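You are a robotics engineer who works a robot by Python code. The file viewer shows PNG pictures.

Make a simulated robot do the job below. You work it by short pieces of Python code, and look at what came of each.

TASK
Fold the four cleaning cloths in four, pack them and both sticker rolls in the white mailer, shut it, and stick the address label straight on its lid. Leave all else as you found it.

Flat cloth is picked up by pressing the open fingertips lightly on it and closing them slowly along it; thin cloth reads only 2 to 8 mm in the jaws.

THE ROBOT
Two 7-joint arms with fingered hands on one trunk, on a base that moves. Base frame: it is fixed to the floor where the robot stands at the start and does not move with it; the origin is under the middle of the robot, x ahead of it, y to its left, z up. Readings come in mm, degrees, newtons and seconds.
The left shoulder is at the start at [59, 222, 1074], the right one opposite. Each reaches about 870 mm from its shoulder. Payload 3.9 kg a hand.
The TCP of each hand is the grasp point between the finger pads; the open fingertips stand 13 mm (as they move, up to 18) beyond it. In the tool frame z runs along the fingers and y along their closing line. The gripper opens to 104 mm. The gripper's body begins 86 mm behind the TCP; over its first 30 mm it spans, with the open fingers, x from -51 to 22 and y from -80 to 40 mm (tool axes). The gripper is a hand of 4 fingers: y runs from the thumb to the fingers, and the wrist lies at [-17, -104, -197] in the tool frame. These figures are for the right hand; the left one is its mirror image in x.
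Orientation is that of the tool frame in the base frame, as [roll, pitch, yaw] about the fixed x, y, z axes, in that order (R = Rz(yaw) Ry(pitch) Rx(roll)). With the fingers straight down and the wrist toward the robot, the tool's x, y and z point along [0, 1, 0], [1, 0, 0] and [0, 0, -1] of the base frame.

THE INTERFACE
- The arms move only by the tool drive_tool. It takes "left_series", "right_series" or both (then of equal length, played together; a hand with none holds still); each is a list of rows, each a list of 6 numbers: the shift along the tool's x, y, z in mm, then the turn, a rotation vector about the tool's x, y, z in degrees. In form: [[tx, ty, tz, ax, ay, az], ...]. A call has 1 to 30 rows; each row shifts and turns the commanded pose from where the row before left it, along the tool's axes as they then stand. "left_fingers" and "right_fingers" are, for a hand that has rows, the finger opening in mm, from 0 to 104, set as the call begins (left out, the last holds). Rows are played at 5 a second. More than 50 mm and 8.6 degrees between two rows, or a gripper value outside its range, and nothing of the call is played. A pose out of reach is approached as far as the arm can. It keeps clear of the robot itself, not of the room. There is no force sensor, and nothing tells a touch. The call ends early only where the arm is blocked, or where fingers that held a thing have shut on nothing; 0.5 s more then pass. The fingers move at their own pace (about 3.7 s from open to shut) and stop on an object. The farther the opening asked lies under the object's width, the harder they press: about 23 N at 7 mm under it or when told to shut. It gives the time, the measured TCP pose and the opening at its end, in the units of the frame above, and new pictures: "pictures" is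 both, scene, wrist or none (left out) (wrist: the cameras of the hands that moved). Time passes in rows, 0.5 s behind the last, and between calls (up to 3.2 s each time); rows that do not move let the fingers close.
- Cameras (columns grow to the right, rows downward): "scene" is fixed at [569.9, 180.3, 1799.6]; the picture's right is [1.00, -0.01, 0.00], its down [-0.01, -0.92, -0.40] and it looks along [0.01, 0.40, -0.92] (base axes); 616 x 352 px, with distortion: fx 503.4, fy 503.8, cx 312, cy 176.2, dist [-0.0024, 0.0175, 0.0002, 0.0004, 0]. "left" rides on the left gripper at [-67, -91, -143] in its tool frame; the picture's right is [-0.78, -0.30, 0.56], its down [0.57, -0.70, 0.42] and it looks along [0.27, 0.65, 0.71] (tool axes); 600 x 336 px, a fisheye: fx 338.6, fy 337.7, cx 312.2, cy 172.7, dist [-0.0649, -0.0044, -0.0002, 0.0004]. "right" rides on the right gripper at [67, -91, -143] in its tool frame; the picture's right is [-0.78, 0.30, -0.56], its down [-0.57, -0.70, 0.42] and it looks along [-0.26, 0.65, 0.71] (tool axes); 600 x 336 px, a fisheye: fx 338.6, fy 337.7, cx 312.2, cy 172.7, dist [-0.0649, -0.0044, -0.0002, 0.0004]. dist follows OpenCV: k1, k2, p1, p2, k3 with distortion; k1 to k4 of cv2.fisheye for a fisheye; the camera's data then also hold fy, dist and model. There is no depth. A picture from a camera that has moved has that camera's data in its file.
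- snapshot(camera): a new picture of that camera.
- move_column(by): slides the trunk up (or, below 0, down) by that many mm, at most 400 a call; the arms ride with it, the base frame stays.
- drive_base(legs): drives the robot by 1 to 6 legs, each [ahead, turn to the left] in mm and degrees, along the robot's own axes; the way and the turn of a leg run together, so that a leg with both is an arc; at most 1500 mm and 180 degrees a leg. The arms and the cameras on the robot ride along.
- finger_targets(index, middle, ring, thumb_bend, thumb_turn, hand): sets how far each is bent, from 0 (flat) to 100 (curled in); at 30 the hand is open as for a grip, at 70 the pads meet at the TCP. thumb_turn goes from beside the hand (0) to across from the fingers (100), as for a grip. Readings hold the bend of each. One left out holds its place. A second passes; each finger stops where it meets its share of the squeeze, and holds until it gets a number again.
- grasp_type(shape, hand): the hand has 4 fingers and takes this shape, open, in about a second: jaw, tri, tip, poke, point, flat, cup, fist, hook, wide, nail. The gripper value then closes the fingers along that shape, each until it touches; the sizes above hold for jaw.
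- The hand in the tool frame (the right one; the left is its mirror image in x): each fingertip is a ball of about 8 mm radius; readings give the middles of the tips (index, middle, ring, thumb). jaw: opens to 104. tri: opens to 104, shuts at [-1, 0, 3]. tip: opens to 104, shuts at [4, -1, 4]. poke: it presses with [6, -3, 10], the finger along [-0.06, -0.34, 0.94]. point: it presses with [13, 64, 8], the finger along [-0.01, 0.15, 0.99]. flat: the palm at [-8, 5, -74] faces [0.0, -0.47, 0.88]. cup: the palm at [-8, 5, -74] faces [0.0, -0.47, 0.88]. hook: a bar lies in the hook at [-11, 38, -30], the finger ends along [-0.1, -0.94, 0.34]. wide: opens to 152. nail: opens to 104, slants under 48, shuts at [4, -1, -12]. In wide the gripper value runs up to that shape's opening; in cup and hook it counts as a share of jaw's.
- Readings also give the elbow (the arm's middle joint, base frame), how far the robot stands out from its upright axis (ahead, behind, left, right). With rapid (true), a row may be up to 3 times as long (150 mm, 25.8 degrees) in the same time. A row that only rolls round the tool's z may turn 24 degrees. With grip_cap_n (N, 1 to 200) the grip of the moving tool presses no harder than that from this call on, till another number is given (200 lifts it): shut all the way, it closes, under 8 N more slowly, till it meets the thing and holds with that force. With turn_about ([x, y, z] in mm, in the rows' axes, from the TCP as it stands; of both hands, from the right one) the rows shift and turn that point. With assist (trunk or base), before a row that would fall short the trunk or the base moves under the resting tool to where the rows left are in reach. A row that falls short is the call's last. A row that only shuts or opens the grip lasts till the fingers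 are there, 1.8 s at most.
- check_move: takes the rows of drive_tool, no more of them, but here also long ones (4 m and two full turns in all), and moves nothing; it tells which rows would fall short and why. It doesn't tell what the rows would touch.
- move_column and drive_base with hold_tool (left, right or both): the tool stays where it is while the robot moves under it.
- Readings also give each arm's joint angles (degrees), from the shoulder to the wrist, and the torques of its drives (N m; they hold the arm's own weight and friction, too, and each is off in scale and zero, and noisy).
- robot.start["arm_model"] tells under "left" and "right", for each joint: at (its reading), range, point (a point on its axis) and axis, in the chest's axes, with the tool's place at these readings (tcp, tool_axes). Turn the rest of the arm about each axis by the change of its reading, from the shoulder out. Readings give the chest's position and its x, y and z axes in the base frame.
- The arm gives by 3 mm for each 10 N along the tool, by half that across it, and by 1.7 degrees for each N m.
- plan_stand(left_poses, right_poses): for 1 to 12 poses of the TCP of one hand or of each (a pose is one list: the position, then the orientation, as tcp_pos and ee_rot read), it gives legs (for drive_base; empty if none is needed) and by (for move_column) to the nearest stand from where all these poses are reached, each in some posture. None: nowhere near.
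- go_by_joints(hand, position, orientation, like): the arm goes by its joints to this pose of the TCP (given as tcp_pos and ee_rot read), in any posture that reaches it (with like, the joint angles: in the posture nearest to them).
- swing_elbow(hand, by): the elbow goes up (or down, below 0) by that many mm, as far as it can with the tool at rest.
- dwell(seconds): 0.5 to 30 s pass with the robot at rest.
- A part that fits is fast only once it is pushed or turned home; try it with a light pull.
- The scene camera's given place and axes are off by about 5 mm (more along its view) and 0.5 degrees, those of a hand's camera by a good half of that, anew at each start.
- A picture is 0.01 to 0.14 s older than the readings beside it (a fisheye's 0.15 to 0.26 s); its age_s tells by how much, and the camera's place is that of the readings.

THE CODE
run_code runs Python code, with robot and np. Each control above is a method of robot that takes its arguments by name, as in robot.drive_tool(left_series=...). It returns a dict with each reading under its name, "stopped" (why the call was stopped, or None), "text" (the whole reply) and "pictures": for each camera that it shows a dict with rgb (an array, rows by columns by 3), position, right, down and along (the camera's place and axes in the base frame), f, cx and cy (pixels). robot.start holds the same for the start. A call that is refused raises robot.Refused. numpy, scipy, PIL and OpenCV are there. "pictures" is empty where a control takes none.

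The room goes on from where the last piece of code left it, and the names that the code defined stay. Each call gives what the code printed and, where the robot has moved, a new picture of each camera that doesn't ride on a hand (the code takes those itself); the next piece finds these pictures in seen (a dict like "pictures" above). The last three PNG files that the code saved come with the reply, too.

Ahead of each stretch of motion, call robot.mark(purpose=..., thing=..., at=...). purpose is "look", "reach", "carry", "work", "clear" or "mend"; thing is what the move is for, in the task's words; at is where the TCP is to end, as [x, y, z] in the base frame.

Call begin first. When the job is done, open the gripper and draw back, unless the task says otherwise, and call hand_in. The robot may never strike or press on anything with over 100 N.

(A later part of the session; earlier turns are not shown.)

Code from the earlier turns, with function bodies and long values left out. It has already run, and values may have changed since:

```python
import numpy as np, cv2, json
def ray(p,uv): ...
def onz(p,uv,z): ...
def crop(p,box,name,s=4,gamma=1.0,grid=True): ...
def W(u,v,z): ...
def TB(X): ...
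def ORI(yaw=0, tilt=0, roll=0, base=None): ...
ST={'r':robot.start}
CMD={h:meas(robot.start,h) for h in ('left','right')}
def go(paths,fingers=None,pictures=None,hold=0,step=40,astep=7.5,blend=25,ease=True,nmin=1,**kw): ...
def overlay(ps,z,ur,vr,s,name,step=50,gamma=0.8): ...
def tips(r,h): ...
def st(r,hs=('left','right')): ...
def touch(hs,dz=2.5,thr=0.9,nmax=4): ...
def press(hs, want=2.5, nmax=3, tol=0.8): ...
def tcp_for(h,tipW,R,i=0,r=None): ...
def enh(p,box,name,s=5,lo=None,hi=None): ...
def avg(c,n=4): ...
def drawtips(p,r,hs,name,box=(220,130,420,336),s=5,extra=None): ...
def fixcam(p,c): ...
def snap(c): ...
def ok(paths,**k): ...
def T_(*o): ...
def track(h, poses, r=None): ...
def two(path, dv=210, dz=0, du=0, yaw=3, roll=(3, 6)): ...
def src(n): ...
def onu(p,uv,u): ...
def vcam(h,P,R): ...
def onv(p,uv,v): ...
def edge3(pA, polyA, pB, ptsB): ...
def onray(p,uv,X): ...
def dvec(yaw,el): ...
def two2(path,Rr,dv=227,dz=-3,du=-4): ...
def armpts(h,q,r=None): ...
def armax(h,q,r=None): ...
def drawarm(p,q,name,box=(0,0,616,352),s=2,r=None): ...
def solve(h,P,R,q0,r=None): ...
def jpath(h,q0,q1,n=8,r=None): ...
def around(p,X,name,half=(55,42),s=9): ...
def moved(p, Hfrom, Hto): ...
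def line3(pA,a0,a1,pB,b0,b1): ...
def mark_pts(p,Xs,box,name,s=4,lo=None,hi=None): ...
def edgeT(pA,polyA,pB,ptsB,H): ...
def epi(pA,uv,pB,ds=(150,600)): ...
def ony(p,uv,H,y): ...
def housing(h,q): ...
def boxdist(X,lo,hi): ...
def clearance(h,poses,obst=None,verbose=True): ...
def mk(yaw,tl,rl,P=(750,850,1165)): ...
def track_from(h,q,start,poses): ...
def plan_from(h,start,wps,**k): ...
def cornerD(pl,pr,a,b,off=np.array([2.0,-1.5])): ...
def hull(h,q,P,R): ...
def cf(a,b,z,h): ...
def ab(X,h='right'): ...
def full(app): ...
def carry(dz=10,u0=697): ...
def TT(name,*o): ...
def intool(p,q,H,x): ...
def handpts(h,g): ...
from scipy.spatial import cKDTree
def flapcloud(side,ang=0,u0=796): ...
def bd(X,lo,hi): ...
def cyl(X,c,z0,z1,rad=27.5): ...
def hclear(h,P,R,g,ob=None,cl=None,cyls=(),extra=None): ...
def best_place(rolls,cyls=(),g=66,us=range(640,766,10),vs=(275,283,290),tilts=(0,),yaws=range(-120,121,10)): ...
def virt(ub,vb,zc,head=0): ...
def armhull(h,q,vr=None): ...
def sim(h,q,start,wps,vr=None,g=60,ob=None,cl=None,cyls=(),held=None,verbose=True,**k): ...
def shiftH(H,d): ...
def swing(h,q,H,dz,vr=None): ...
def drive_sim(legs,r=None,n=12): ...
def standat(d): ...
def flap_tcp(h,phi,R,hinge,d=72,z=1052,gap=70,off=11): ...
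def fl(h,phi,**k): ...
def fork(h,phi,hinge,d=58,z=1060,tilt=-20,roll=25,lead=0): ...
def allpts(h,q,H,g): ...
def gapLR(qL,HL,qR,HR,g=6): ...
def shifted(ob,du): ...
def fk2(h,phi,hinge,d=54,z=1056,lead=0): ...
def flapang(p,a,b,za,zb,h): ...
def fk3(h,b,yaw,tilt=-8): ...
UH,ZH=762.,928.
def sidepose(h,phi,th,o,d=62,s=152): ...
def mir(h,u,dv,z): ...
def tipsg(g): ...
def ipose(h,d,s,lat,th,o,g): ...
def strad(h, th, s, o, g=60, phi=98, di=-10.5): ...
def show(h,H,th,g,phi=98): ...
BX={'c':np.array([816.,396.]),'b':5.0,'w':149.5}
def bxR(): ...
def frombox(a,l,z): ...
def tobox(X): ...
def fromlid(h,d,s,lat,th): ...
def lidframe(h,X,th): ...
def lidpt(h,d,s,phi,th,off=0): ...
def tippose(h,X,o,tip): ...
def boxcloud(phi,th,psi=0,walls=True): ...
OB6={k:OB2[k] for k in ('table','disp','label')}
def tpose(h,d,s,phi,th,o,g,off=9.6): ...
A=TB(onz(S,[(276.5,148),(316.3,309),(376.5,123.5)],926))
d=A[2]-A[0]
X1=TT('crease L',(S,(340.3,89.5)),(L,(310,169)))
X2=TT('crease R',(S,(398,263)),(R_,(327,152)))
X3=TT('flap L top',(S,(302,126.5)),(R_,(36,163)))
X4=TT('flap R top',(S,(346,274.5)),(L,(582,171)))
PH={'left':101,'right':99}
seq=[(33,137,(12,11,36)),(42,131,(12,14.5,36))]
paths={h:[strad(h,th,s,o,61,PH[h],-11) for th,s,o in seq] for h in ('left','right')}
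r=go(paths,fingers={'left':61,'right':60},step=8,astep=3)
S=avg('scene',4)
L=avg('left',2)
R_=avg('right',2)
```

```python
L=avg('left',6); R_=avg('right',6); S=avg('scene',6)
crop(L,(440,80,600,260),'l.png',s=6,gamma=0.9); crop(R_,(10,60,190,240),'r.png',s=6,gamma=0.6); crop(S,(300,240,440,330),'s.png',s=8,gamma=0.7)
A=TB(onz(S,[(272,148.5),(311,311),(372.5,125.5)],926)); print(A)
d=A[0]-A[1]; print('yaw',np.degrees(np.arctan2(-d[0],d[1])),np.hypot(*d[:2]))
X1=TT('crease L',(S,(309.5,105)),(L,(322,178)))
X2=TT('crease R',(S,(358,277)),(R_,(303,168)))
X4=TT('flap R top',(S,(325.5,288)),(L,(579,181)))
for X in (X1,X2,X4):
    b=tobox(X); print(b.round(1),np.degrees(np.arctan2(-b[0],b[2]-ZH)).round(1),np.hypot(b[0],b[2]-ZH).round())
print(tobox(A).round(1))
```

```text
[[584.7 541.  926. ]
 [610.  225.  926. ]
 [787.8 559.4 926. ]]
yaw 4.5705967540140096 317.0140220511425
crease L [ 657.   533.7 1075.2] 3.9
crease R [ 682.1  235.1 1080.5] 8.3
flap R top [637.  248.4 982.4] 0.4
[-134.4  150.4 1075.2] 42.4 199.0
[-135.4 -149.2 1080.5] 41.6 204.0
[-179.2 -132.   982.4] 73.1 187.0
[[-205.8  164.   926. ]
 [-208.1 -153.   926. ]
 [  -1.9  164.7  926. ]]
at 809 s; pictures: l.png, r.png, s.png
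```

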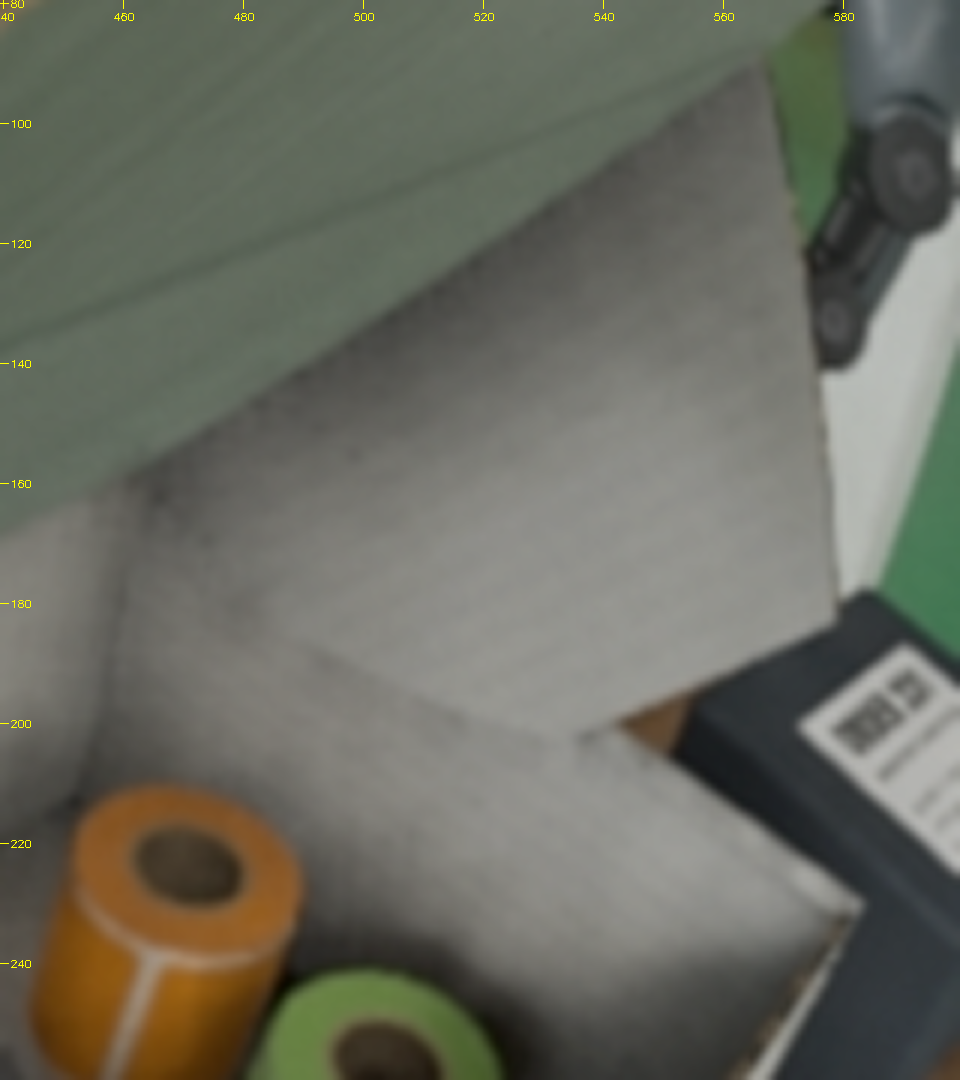

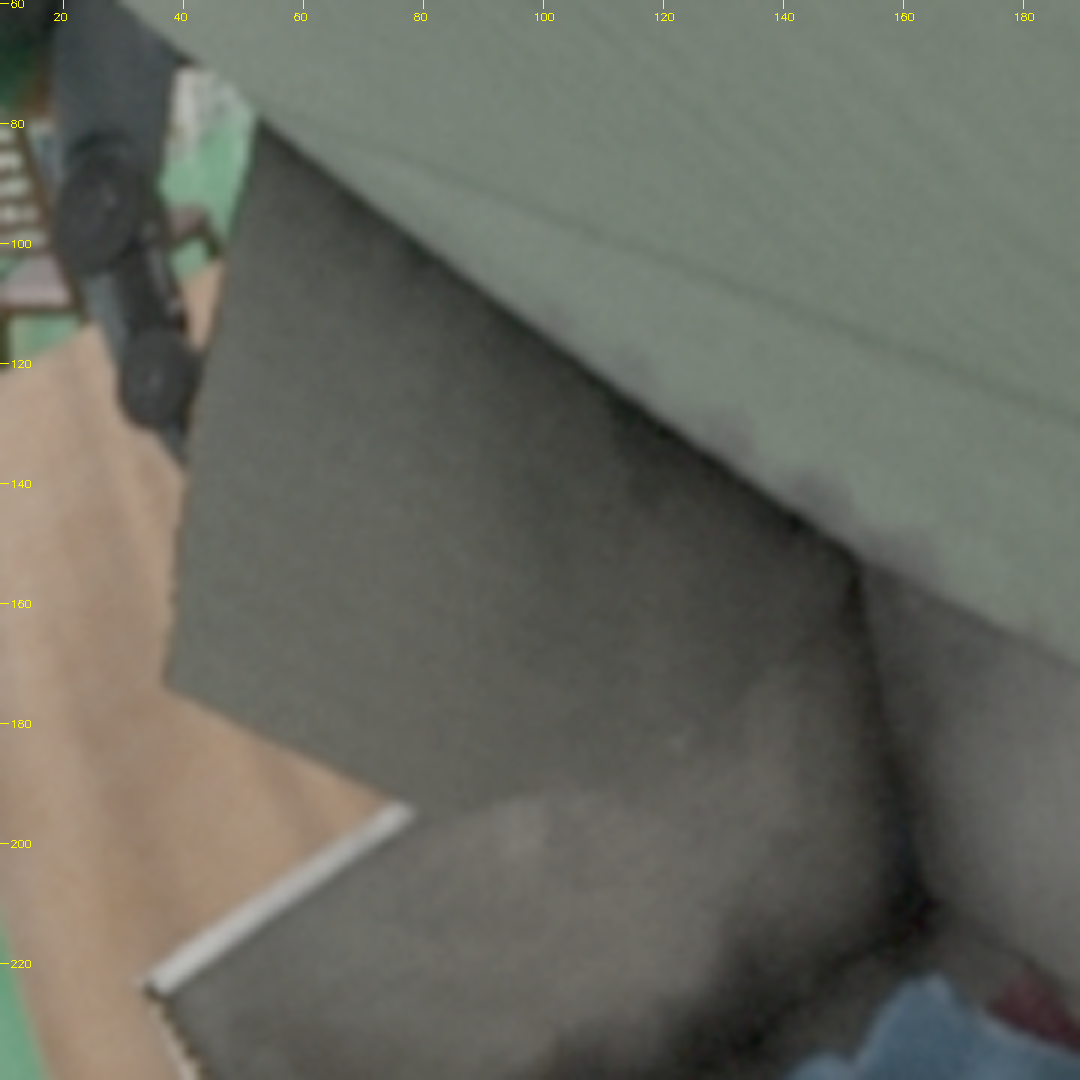

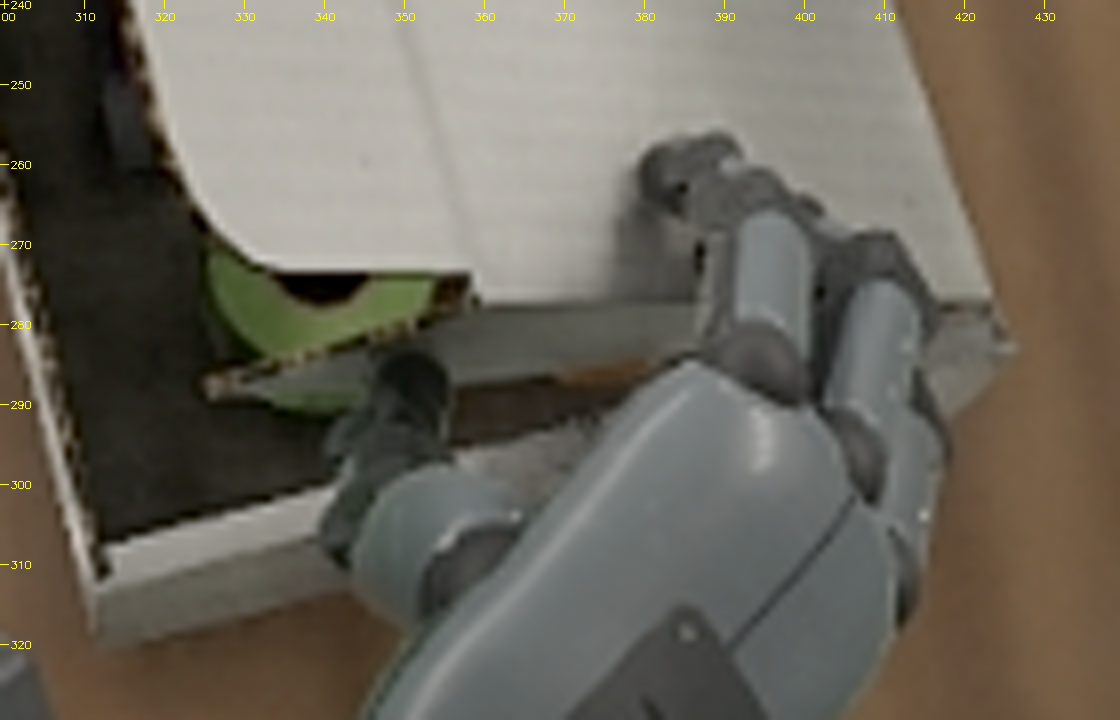

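```python
BX['c']=np.array([796.,395.])
r=ST['r']
for h in ('left','right'): print(h,[lidframe(h,x,41).round().tolist() for x in tips(r,h)])
def idx(h,H,g): sg=1 if h=='right' else -1; return TB(H[0]+H[1]@(tipsg(g)[0]*[sg,1,1]))
paths={}
for h in ('left','right'):
    A=strad(h,47,129,(12,16,36),61,PH[h],-11); B=strad(h,52,127,(12,18,36),61,PH[h]-1,-11)
    C=tippose(h,idx(h,B,61),(28,18,34),tipsg(61)[0])
    paths[h]=[A,B,C]
    for H,th in zip(paths[h],(47,52,52)): show(h,H,th,61,92)
    sim(h,r[h+'_joint angles'],CMD[h],paths[h],ob={k:v for k,v in OB6.items() if 'flap' not in k})
print(ok(paths,step=8)); print(OB6.keys())
```

```text
left [[-14.0, 127.0, 25.0], [-11.0, 114.0, 9.0], [-10.0, 102.0, -9.0], [56.0, 156.0, 1.0]]
right [[-10.0, 131.0, 20.0], [-9.0, 117.0, 5.0], [-2.0, 109.0, -15.0], [48.0, 153.0, -2.0]]
47 index [-11. 129.  24.] thumb [ 56. 163.   1.] flap [(18, -9), (14, -1), (17, 2)] lid [(9, -2), (14, 0), (4, 2)] rim 64
52 index [-11. 127.  23.] thumb [ 54. 164.  -0.] flap [(18, -8), (14, -1), (9, 2)] lid [(9, -3), (4, 2), (14, 2)] rim 53
52 index [-11. 127.  23.] thumb [ 48. 157. -18.] flap [(14, 1), (9, 5), (18, 10)] lid [(9, 0), (14, 1), (4, 1)] rim 55
left 5 rows; err 0.0 q [ -1.  47. -15. 101.  95. -38. -23.] elbow [ 241.  773. 1208.] |J6|min 26.0 {}
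47 index [-11. 129.  22.] thumb [ 56. 163.  -1.] flap [(18, -7), (14, 0), (9, 2)] lid [(9, -2), (4, 1), (14, 2)] rim 64
52 index [-11. 127.  21.] thumb [ 54. 164.  -2.] flap [(18, -6), (9, 0), (14, 1)] lid [(9, -3), (4, 2), (14, 3)] rim 53
52 index [-11. 127.  21.] thumb [ 48. 157. -20.] flap [(14, 2), (9, 4), (18, 12)] lid [(9, 0), (4, 1), (14, 2)] rim 53
right 5 rows; err 0.0 q [ 19.  37. -27.  88.  94. -46. -27.] elbow [ 300.  -36. 1194.] |J6|min 31.0 {'flapR': (31, 0, 12)}
ok
dict_keys(['table', 'disp', 'label'])
at 809 s; pictures: scene
```

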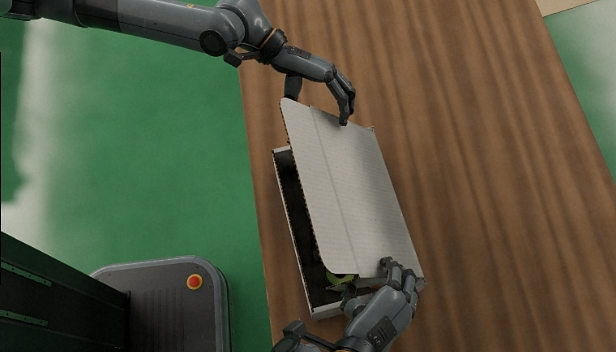

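```python
robot.mark(purpose='work',thing='white mailer lid',at=paths['right'][-1][0].tolist())
r=go(paths,fingers={'right':61},step=10,astep=4,blend=4); st(r)
S=avg('scene',4); L=avg('left',2); R_=avg('right',2)
crop(S,(220,40,480,352),'s.png',s=3,gamma=0.8); crop(L,(0,0,600,336),'l.png',s=2); crop(R_,(0,0,600,336),'r.png',s=2,gamma=0.8)
```

```text
left uvz [ 661.6  538.8 1002.5] err [-0.8  0.2  1.2] aerr [-0.2  0.  -0.1] gap 60.1 q [ -0.  49. -16. 101.  97. -37. -23.]
right uvz [ 689.3  228.6 1001.4] err [-0.3  0.2  0.1] aerr [ 0.2 -0.4  0.1] gap 60.5 q [ 19.  37. -28.  88.  95. -45. -27.]
t 810.8
left err [-0.8  0.2  1.2] tipz [1016.1 1005.9  996.6  987.8] gap 60.1 tq [9.21, 7.6, 6.19, 6.73, -0.03, 0.56, 0.08] bend [47.0, 46.0, 47.0, 47.0, 100.0]
right err [-0.3  0.2  0.1] tipz [1015.8 1005.3  994.8  986.8] gap 60.5 tq [10.49, 5.1, 5.82, 5.71, -0.06, 0.19, -0.01] bend [46.0, 46.0, 47.0, 47.0, 99.0]
at 811 s; pictures: scene, s.png, l.png, r.png
```

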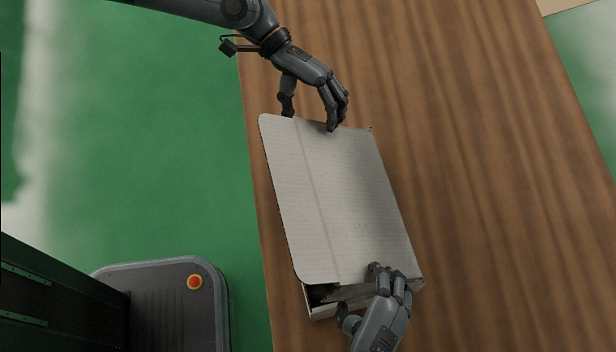

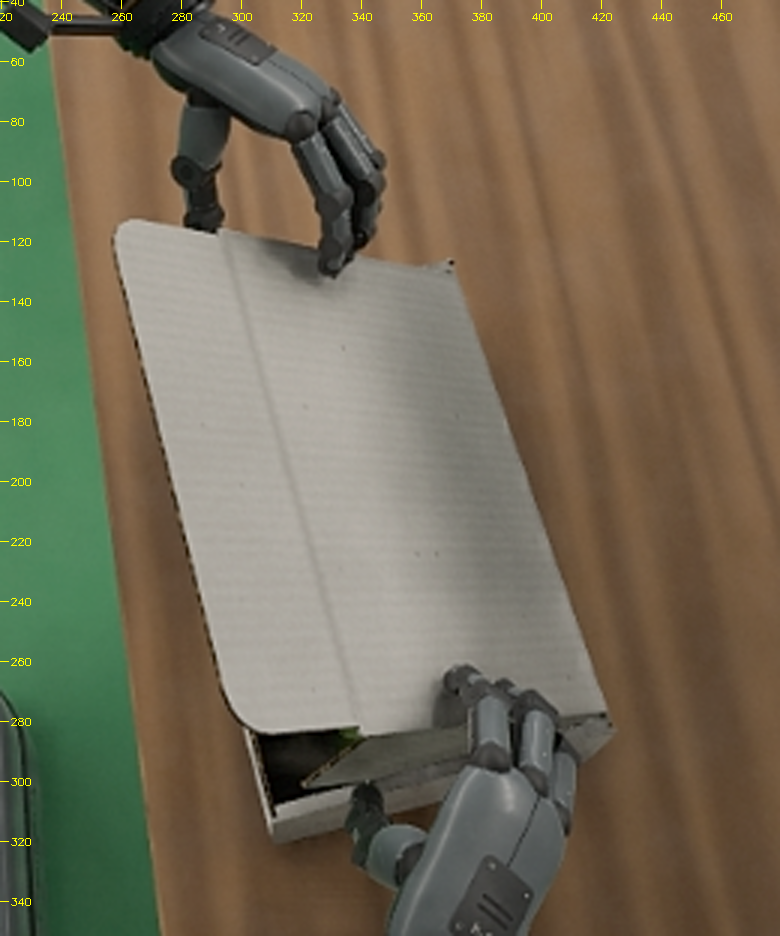

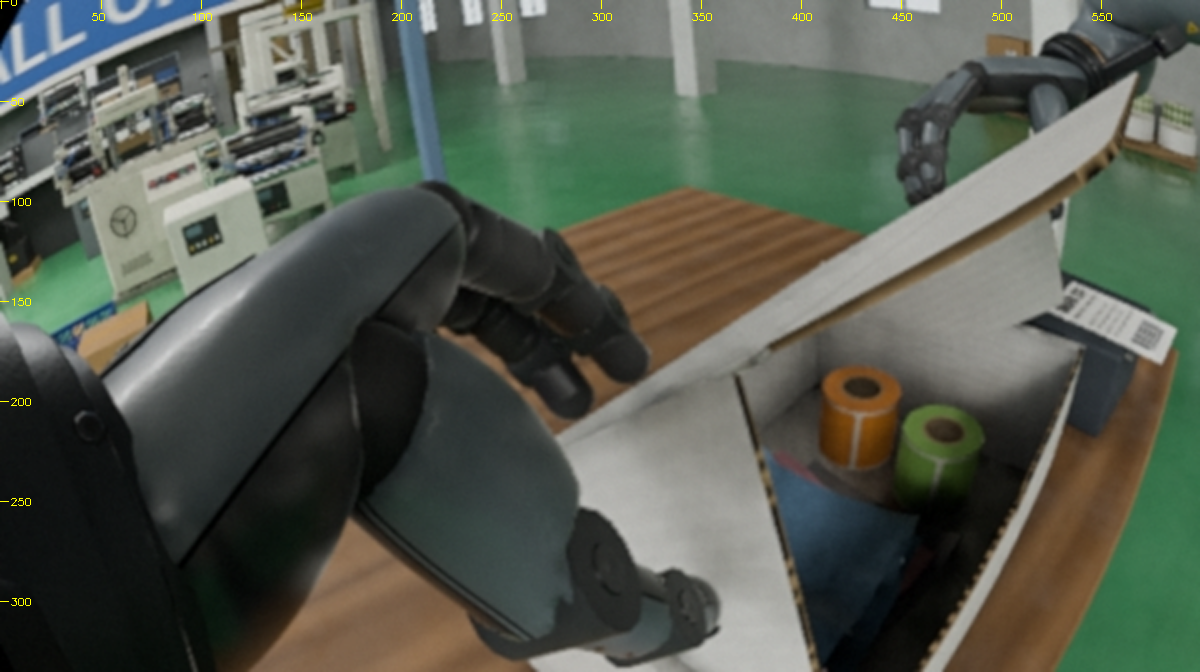

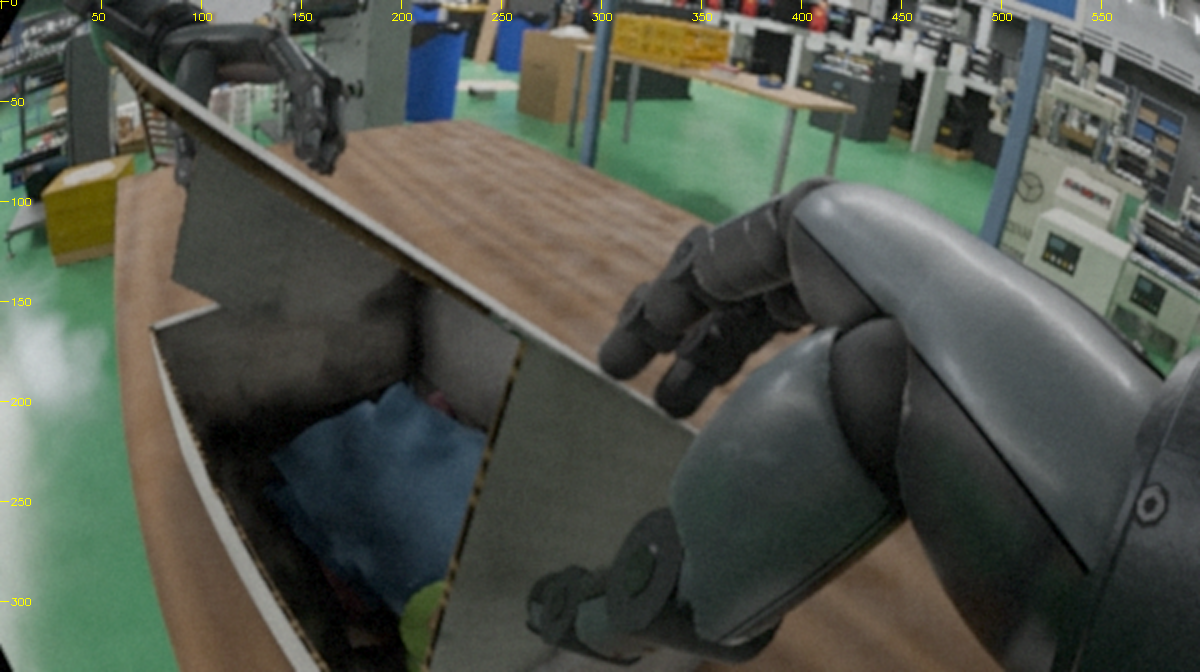

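```python
L=avg('left',5); R_=avg('right',5); S=avg('scene',6)
crop(S,(245,100,385,180),'s.png',s=8,gamma=0.9); crop(S,(280,250,440,330),'s2.png',s=7,gamma=0.8); crop(L,(330,20,600,220),'l.png',s=4)
A=TB(onz(S,[(310,312),(371,126),(423,278)],926)); print(A, tobox(A).round(1))
X1=TT('crease L',(S,(293.5,117.5)),(L,(368,186)))
X2=TT('crease R',(S,(340,284)),(R_,(261,168)))
X3=TT('flap L top',(L,(412,336)),(R_,(86,139)))
X4=TT('flap R top',(S,(321,300.5)),(L,(530,151)))
for X in (X1,X2,X4):
    b=tobox(X); print(b.round(1),np.degrees(np.arctan2(-b[0],b[2]-ZH)).round(1),np.hypot(b[0],b[2]-ZH).round())
for h in ('left','right'): print(h,[lidframe(h,x,52).round().tolist() for x in tips(r,h)])
```

```text
[[608.  223.6 926. ]
 [784.6 558.7 926. ]
 [811.3 248.9 926. ]] [[-202.2 -154.3  926. ]
 [   2.9  164.1  926. ]
 [   2.5 -146.9  926. ]]
crease L [ 628.8  531.6 1046.7] 2.5
crease R [ 658.4  236.4 1049.7] 7.0
flap L top [597.1 527.6 957.4] 0.2
flap R top [628.5 236.1 946.2] 0.2
[-154.7  150.7 1046.7] 52.5 195.0
[-150.9 -146.  1049.7] 51.1 194.0
[-180.7 -143.7  946.2] 84.2 182.0
left [[-11.0, 130.0, 22.0], [-11.0, 113.0, 10.0], [-10.0, 99.0, -7.0], [48.0, 159.0, -19.0]]
right [[-11.0, 129.0, 21.0], [-11.0, 112.0, 8.0], [-9.0, 97.0, -8.0], [48.0, 157.0, -20.0]]
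at 811 s; pictures: s.png, s2.png, l.png
```

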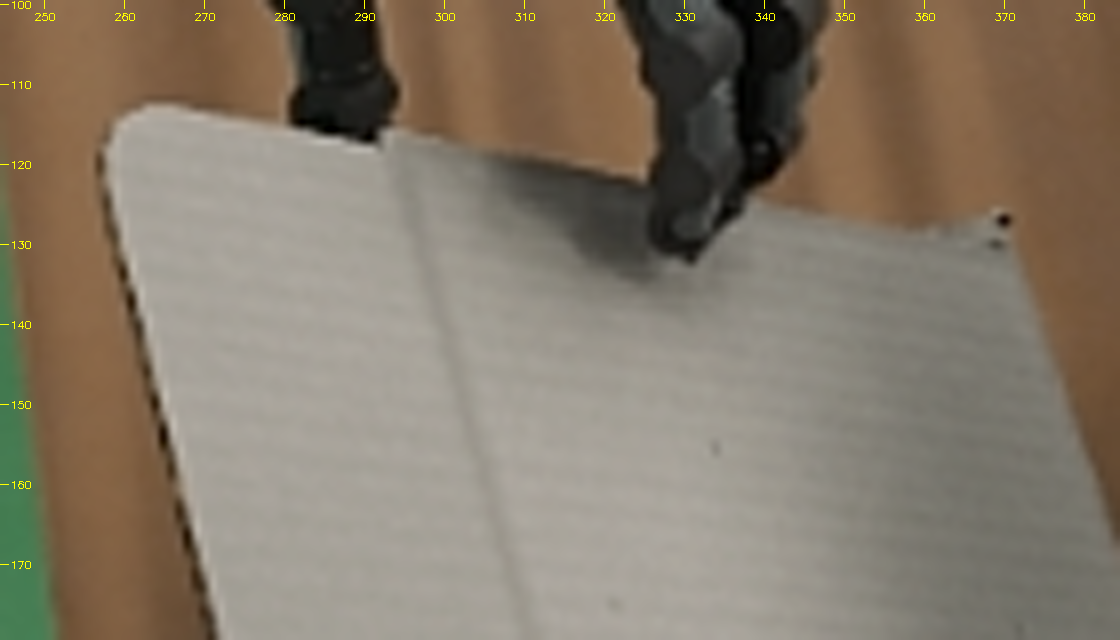

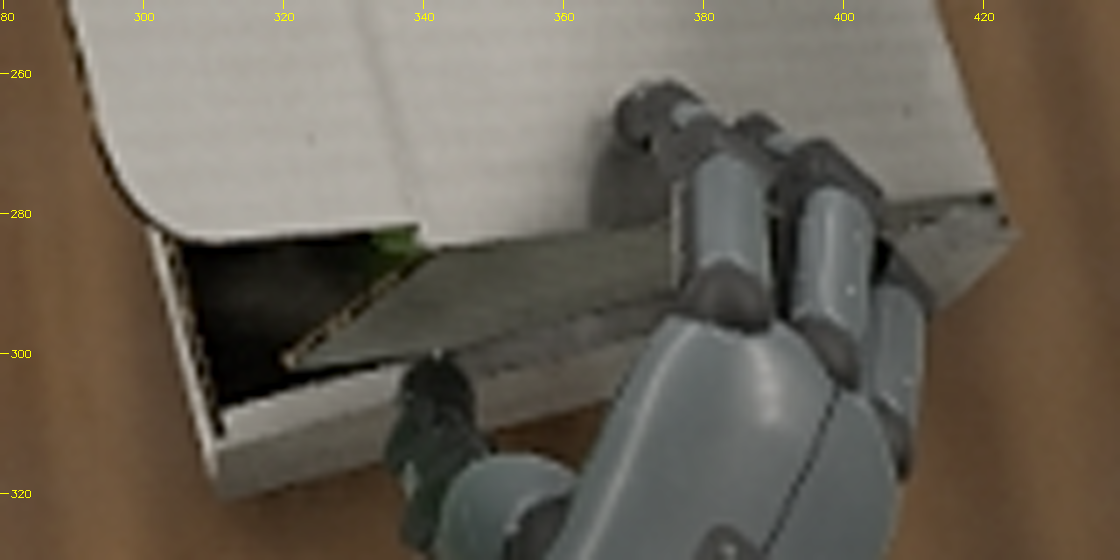

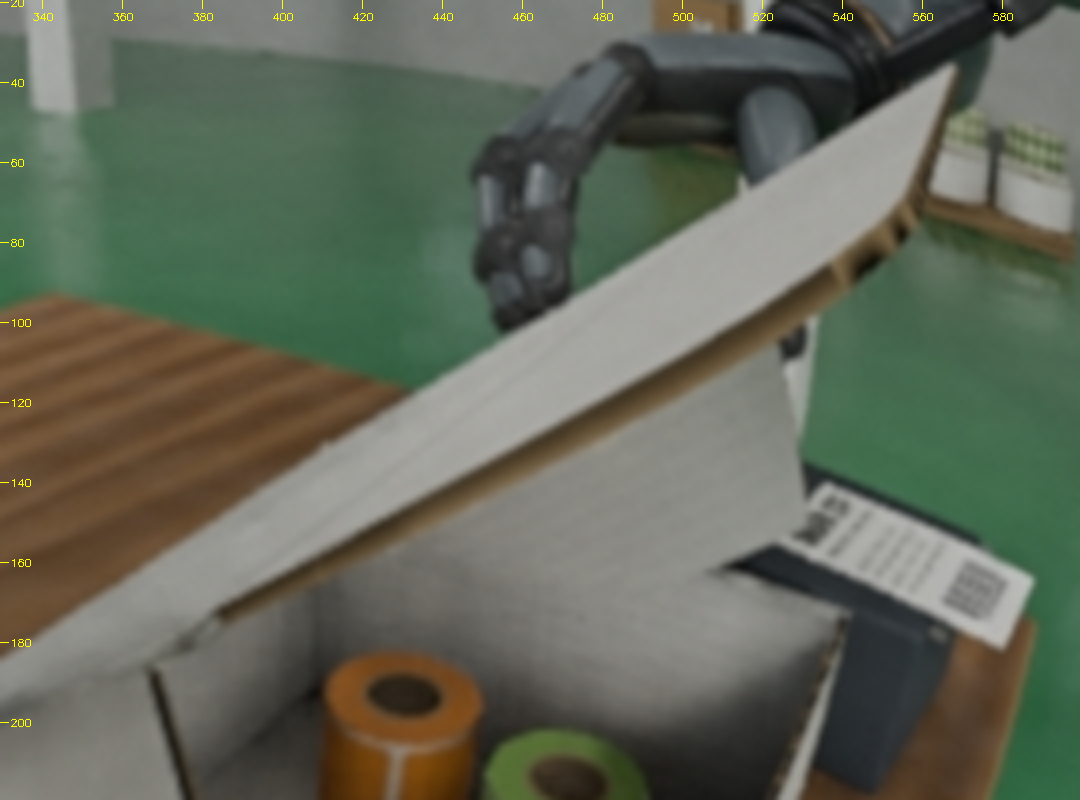

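```python
def onlid(p,uv,th,off=1.5):
    d=ray(p,uv); O=W(*fromlid('right',-off,0,152,th)); n=W(*fromlid('right',-off-1,0,152,th))-O
    t=((O-p['position'])@n)/(d@n); return TB(p['position']+d*t[:,None])
for th in (51,52,53):
    X=onlid(S,[(294.3,119),(309.5,175),(338.5,282),(257.8,122),(270.5,176),(291.5,268)],th)
    print(th,[lidframe('right',x,th).round(1).tolist()[1:] for x in X])
crop(S,(250,100,450,330),'s.png',s=5,gamma=1.3); crop(R_,(40,10,220,170),'r.png',s=6,gamma=0.7); crop(L,(260,140,420,240),'l.png',s=6,gamma=0.8)
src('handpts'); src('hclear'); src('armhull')
```

```text
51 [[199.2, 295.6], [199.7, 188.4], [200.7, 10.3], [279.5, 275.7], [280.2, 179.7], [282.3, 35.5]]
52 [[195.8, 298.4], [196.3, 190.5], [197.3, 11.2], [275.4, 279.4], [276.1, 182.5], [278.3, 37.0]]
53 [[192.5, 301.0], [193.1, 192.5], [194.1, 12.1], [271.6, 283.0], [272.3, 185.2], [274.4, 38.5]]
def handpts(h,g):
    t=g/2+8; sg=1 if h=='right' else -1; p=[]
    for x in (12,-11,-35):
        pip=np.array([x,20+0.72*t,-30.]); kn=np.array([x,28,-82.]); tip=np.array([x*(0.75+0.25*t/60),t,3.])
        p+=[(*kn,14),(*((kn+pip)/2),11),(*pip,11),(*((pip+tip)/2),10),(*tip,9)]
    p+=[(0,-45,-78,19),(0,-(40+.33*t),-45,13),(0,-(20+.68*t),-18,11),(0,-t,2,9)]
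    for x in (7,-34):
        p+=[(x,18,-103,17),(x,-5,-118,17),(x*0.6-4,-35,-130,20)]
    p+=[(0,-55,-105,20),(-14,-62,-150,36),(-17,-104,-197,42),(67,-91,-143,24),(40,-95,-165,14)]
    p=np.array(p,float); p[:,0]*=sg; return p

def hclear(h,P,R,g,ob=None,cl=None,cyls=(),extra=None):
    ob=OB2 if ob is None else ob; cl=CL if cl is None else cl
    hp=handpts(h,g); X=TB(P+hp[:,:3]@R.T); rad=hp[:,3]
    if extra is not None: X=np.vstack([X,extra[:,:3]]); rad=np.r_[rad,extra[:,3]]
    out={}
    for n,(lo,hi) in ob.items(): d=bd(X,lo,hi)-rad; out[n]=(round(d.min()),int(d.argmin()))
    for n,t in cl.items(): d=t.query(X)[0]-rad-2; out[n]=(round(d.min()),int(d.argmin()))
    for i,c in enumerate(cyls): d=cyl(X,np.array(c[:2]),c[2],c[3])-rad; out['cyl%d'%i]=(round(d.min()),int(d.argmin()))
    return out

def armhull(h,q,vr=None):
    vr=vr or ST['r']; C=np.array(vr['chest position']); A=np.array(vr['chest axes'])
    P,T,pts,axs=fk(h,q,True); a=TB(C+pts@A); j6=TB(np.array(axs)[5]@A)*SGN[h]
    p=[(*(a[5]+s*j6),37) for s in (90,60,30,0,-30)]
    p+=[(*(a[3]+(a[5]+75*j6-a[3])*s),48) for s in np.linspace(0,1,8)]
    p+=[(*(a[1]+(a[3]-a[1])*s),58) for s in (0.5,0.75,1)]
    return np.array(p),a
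at 811 s; pictures: s.png, r.png, l.png
```

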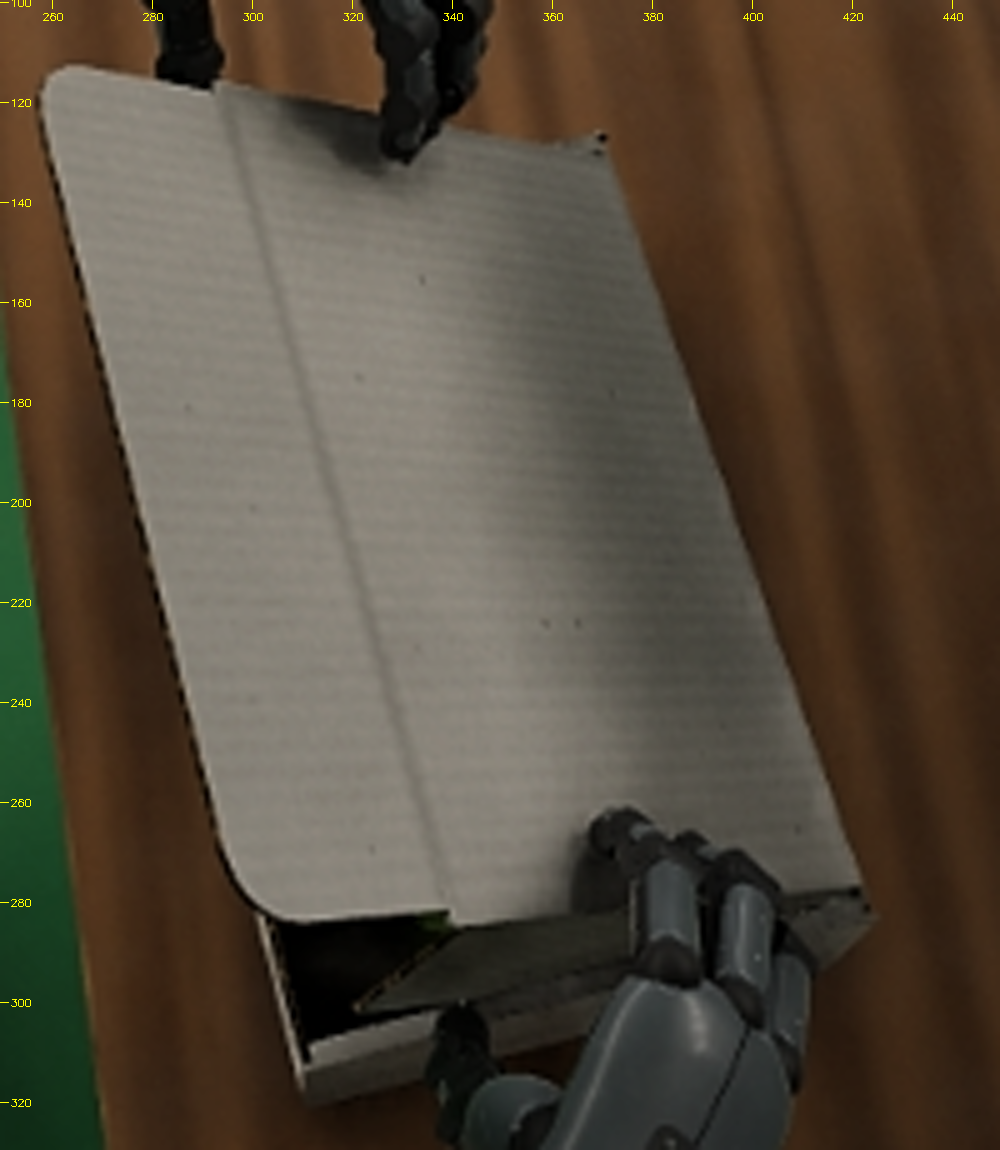

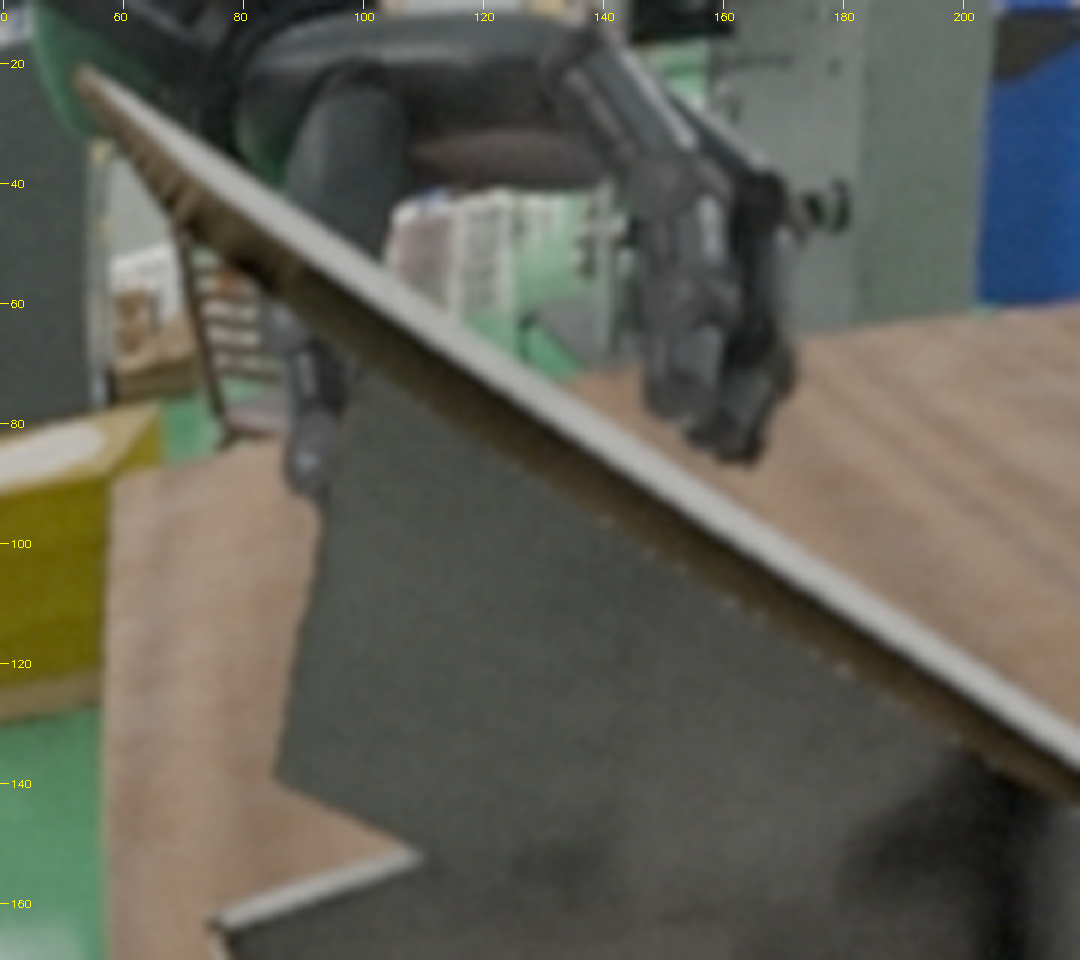

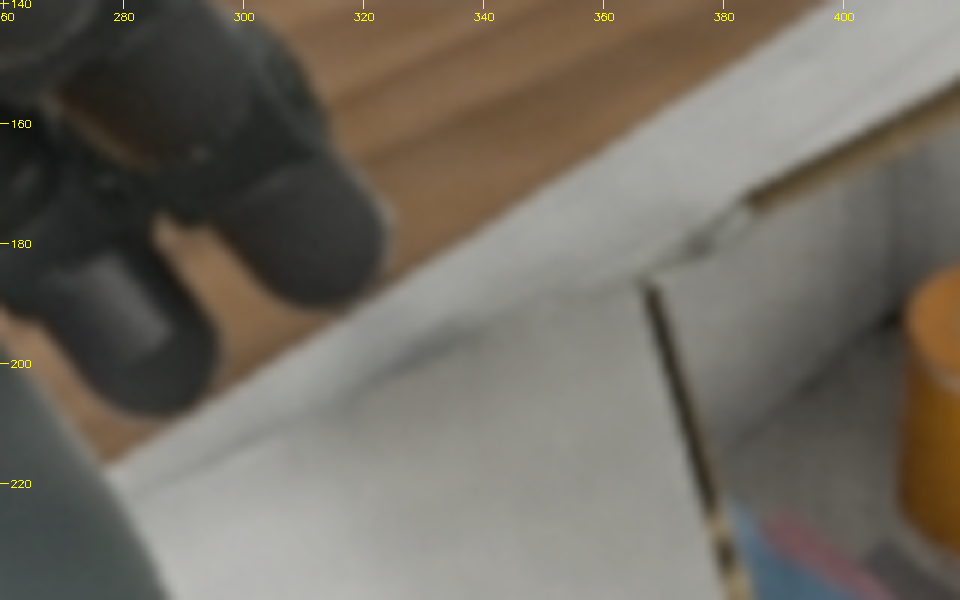

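```python
LL=197.; LT=80.
def tuckpt(th,psi,r_,l,off=0):
    t=np.radians(th); p=np.radians(th+psi)
    return frombox(-LL*np.sin(t)-r_*np.sin(p)+off*np.cos(p),l,ZH+LL*np.cos(t)+r_*np.cos(p)+off*np.sin(p))
def kpose(th,psi,r_,l,o,g,off=10): return tippose('right',tuckpt(th,psi,r_,l,off),o,tipsg(g)[1])
def cloud2(th,psi):
    c=boxcloud(91,th,psi); t=np.radians(th)
    c['lid']=cKDTree(np.array([frombox(-s*np.sin(t),l,ZH+s*np.cos(t)) for s in np.arange(0,198,4) for l in np.linspace(-149,149,61)]))
    c['tuck']=cKDTree(np.array([tuckpt(th,psi,x,l) for x in np.arange(0,81,4) for l in np.linspace(-144,144,59)]))
    return c
G=90
SEQ=[(52,0,59,12),(53,15,57,13),(54,30,55,14),(55,45,53,15),(56,60,51,16),(57,75,49,18),(59,90,48,20),(62,102,47,21),(65,110,46,22),(72,104,46,22)]
for (yw,rl,l0) in ((10,15,10),(15,20,10),(5,10,0)):
    print('---',yw,rl,l0)
    P0,R0_=CMD['right']
    up=(P0+W(0,-25,45)-W(0,0,0),ORI(5+26,16,32))
    mid=tippose('right',frombox(-195,-150,1125),(18,13,25),tipsg(G)[1])
    pre=kpose(51,0,59,l0-25,(yw,12,rl),G,off=36)
    near=kpose(51,0,59,l0,(yw,12,rl),G,off=14)
    q,H,qs=sim('right',r['right_joint angles'],CMD['right'],[up,mid,pre,near],g=G,ob=OB6,cl=cloud2(51,0))
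    ql=np.array(r['left_joint angles']); Hl=CMD['left']
    for th,psi,r_,tl in SEQ:
        K=kpose(th,psi,r_,l0,(yw,tl,rl),G); print(th,psi,end=' ')
        q,H,qs=sim('right',q,H,[K],g=G,ob=OB6,cl=cloud2(th,psi))
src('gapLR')
```

```text
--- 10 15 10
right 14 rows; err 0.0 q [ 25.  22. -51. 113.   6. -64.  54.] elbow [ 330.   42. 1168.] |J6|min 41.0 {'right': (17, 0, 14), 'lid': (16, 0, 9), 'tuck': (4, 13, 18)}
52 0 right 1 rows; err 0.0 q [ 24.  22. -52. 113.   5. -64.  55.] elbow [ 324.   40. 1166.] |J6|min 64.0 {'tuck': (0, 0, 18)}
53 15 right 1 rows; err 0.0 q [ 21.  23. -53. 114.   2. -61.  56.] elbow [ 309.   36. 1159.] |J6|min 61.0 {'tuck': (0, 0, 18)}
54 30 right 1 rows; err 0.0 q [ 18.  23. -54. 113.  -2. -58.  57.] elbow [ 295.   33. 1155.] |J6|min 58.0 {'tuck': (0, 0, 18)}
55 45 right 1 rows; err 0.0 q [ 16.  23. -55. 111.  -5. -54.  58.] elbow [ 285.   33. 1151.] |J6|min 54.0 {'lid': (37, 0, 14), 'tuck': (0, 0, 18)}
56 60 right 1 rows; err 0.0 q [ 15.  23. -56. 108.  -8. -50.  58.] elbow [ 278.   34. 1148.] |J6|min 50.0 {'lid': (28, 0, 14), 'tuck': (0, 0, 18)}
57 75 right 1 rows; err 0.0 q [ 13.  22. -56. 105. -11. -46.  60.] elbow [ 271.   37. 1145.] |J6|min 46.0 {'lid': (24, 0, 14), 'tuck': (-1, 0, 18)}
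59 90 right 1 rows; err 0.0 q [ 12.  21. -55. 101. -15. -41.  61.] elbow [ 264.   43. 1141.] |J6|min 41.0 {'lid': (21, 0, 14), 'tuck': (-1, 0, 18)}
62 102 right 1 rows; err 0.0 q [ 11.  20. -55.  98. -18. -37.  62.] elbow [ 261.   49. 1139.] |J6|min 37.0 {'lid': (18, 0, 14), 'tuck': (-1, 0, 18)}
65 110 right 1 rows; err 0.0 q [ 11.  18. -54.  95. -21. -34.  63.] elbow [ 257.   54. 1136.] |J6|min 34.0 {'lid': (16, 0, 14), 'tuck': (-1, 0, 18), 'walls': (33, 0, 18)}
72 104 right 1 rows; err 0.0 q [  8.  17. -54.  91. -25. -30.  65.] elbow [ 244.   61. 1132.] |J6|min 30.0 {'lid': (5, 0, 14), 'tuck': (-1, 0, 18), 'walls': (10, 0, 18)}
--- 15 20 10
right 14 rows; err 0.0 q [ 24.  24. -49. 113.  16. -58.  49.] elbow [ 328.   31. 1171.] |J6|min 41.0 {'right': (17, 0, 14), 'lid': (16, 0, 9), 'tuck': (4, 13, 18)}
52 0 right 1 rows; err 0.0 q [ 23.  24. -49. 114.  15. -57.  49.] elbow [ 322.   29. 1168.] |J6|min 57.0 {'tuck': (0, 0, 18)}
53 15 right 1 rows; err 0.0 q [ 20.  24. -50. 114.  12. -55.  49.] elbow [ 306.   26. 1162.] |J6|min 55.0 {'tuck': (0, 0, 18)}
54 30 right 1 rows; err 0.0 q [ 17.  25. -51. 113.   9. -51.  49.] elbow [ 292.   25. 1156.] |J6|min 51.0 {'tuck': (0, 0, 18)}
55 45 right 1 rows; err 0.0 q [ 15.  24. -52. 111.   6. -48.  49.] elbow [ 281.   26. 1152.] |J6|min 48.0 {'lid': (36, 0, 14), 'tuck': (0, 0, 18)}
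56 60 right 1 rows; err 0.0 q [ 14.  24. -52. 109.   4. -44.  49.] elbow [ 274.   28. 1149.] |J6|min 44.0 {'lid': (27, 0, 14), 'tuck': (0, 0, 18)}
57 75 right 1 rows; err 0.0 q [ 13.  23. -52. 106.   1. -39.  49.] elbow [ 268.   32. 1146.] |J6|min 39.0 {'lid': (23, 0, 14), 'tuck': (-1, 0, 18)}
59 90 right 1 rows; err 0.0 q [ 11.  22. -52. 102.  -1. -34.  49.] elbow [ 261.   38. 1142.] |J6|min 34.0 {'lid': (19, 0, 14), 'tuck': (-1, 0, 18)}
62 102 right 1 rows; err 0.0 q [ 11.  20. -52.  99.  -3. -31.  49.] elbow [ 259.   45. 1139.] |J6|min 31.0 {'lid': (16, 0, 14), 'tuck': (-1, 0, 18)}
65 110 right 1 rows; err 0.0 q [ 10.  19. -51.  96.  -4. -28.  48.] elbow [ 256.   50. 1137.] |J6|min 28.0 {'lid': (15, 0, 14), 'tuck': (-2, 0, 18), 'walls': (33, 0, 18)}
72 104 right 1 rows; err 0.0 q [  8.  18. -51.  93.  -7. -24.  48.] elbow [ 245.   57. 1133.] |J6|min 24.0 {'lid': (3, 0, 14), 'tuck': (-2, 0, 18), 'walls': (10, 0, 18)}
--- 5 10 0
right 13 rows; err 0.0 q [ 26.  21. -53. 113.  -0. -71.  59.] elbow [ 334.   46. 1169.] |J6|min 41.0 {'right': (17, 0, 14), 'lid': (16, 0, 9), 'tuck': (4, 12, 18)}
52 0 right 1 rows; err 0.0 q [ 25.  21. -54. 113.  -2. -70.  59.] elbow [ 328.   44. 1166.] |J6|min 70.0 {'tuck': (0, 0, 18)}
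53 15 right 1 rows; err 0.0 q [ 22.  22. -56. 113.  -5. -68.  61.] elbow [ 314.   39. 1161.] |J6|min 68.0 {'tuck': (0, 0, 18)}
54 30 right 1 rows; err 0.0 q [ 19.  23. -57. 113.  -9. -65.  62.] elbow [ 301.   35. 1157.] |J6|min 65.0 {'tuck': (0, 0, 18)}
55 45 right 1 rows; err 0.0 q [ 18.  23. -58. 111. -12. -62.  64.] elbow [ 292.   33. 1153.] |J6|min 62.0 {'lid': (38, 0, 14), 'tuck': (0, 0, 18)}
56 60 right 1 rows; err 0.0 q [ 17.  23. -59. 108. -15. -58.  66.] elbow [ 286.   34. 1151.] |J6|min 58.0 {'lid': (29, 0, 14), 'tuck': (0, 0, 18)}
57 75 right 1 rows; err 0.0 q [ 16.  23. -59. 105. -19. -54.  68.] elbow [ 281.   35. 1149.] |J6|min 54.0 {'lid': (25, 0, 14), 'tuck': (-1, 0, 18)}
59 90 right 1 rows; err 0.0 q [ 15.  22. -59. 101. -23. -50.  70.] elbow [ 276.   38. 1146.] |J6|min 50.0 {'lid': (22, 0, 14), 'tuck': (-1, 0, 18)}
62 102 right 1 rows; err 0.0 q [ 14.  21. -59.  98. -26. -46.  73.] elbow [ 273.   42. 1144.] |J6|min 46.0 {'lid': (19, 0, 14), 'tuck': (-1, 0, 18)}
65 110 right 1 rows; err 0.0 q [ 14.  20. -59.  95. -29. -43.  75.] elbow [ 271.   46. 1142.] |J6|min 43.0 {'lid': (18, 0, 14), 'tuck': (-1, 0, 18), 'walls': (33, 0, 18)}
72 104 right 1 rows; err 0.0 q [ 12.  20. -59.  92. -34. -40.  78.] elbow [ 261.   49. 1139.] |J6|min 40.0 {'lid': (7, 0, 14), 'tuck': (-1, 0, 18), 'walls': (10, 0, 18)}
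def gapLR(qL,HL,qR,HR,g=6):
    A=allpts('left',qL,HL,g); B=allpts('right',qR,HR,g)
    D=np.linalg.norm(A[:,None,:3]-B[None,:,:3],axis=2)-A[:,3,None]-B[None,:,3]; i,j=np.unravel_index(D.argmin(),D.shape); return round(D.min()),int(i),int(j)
at 811 s; pictures: none, as the robot has not moved
```

```python
yw,rl,l0=5,10,10
P0,R0_=CMD['right']
up=(P0+W(0,-22,45)-W(0,0,0),ORI(5+25,16,31))
mid=tippose('right',frombox(-195,-150,1128),(17,13,23),tipsg(G)[1])
pre=kpose(50,0,59,l0-25,(yw+1,12,rl+1),G,off=36)
near=kpose(50.5,0,59,l0,(yw,12,rl),G,off=14)
KP=lambda i:kpose(*SEQ[i][:3],l0,(yw,SEQ[i][3],rl),G)
wps=[up,mid,pre,near,KP(0),KP(1),KP(2)]
q,H,qs=sim('right',r['right_joint angles'],CMD['right'],wps[:4],g=G,ob=OB6,cl=cloud2(50,0))
print('LR',gapLR(np.array(r['left_joint angles']),CMD['left'],q,H,G))
print(ok({'right':wps}))
robot.mark(purpose='reach',thing='white mailer tuck flap',at=near[0].tolist())
r=go({'right':wps[:4]},fingers={'right':G},step=[30,40,40,20],blend=25); 
robot.mark(purpose='work',thing='white mailer tuck flap',at=wps[-1][0].tolist())
r=go({'right':wps[4:]},step=10,blend=5); st(r)
S=avg('scene',4); L=avg('left',3); R_=avg('right',2)
crop(S,(220,40,480,352),'s.png',s=3,gamma=0.8); crop(L,(0,0,600,336),'l.png',s=2); crop(R_,(0,0,600,336),'r.png',s=2,gamma=0.8)
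```

```text
right 14 rows; err 0.0 q [ 27.  20. -54. 112.  -1. -72.  59.] elbow [ 338.   54. 1169.] |J6|min 41.0 {'right': (16, 0, 14), 'lid': (14, 0, 9), 'tuck': (2, 13, 18)}
LR (113, 2, 4)
ok
right uvz [ 659.   397.3 1115.5] err [ 0.2  0.2 -0.3] aerr [ 0.2 -0.1  0.1] gap 89.9 q [ 26.  20. -54. 112.  -1. -71.  59.]
t 813.5
right uvz [ 633.7  394.9 1074.6] err [-0.2  0.  -0.8] aerr [-0.2 -0.   0.1] gap 89.7 q [ 20.  21. -58. 112. -10. -66.  62.]
t 815.2
left err [-0.4  0.3  0.6] tipz [1016.6 1004.8  996.   987.2] gap 60.5 tq [8.82, 7.41, 6.85, 6.57, 0.03, 0.55, 0.02] bend [47.0, 46.0, 47.0, 47.0, 100.0]
right err [-0.2  0.  -0.8] tipz [1085.5 1081.3 1081.4 1058.4] gap 89.7 tq [7.69, -2.27, 4.48, 7.11, -1.31, 0.68, 0.01] bend [35.0, 35.0, 36.0, 36.0, 98.0]
at 815 s; pictures: scene, s.png, l.png, r.png
```

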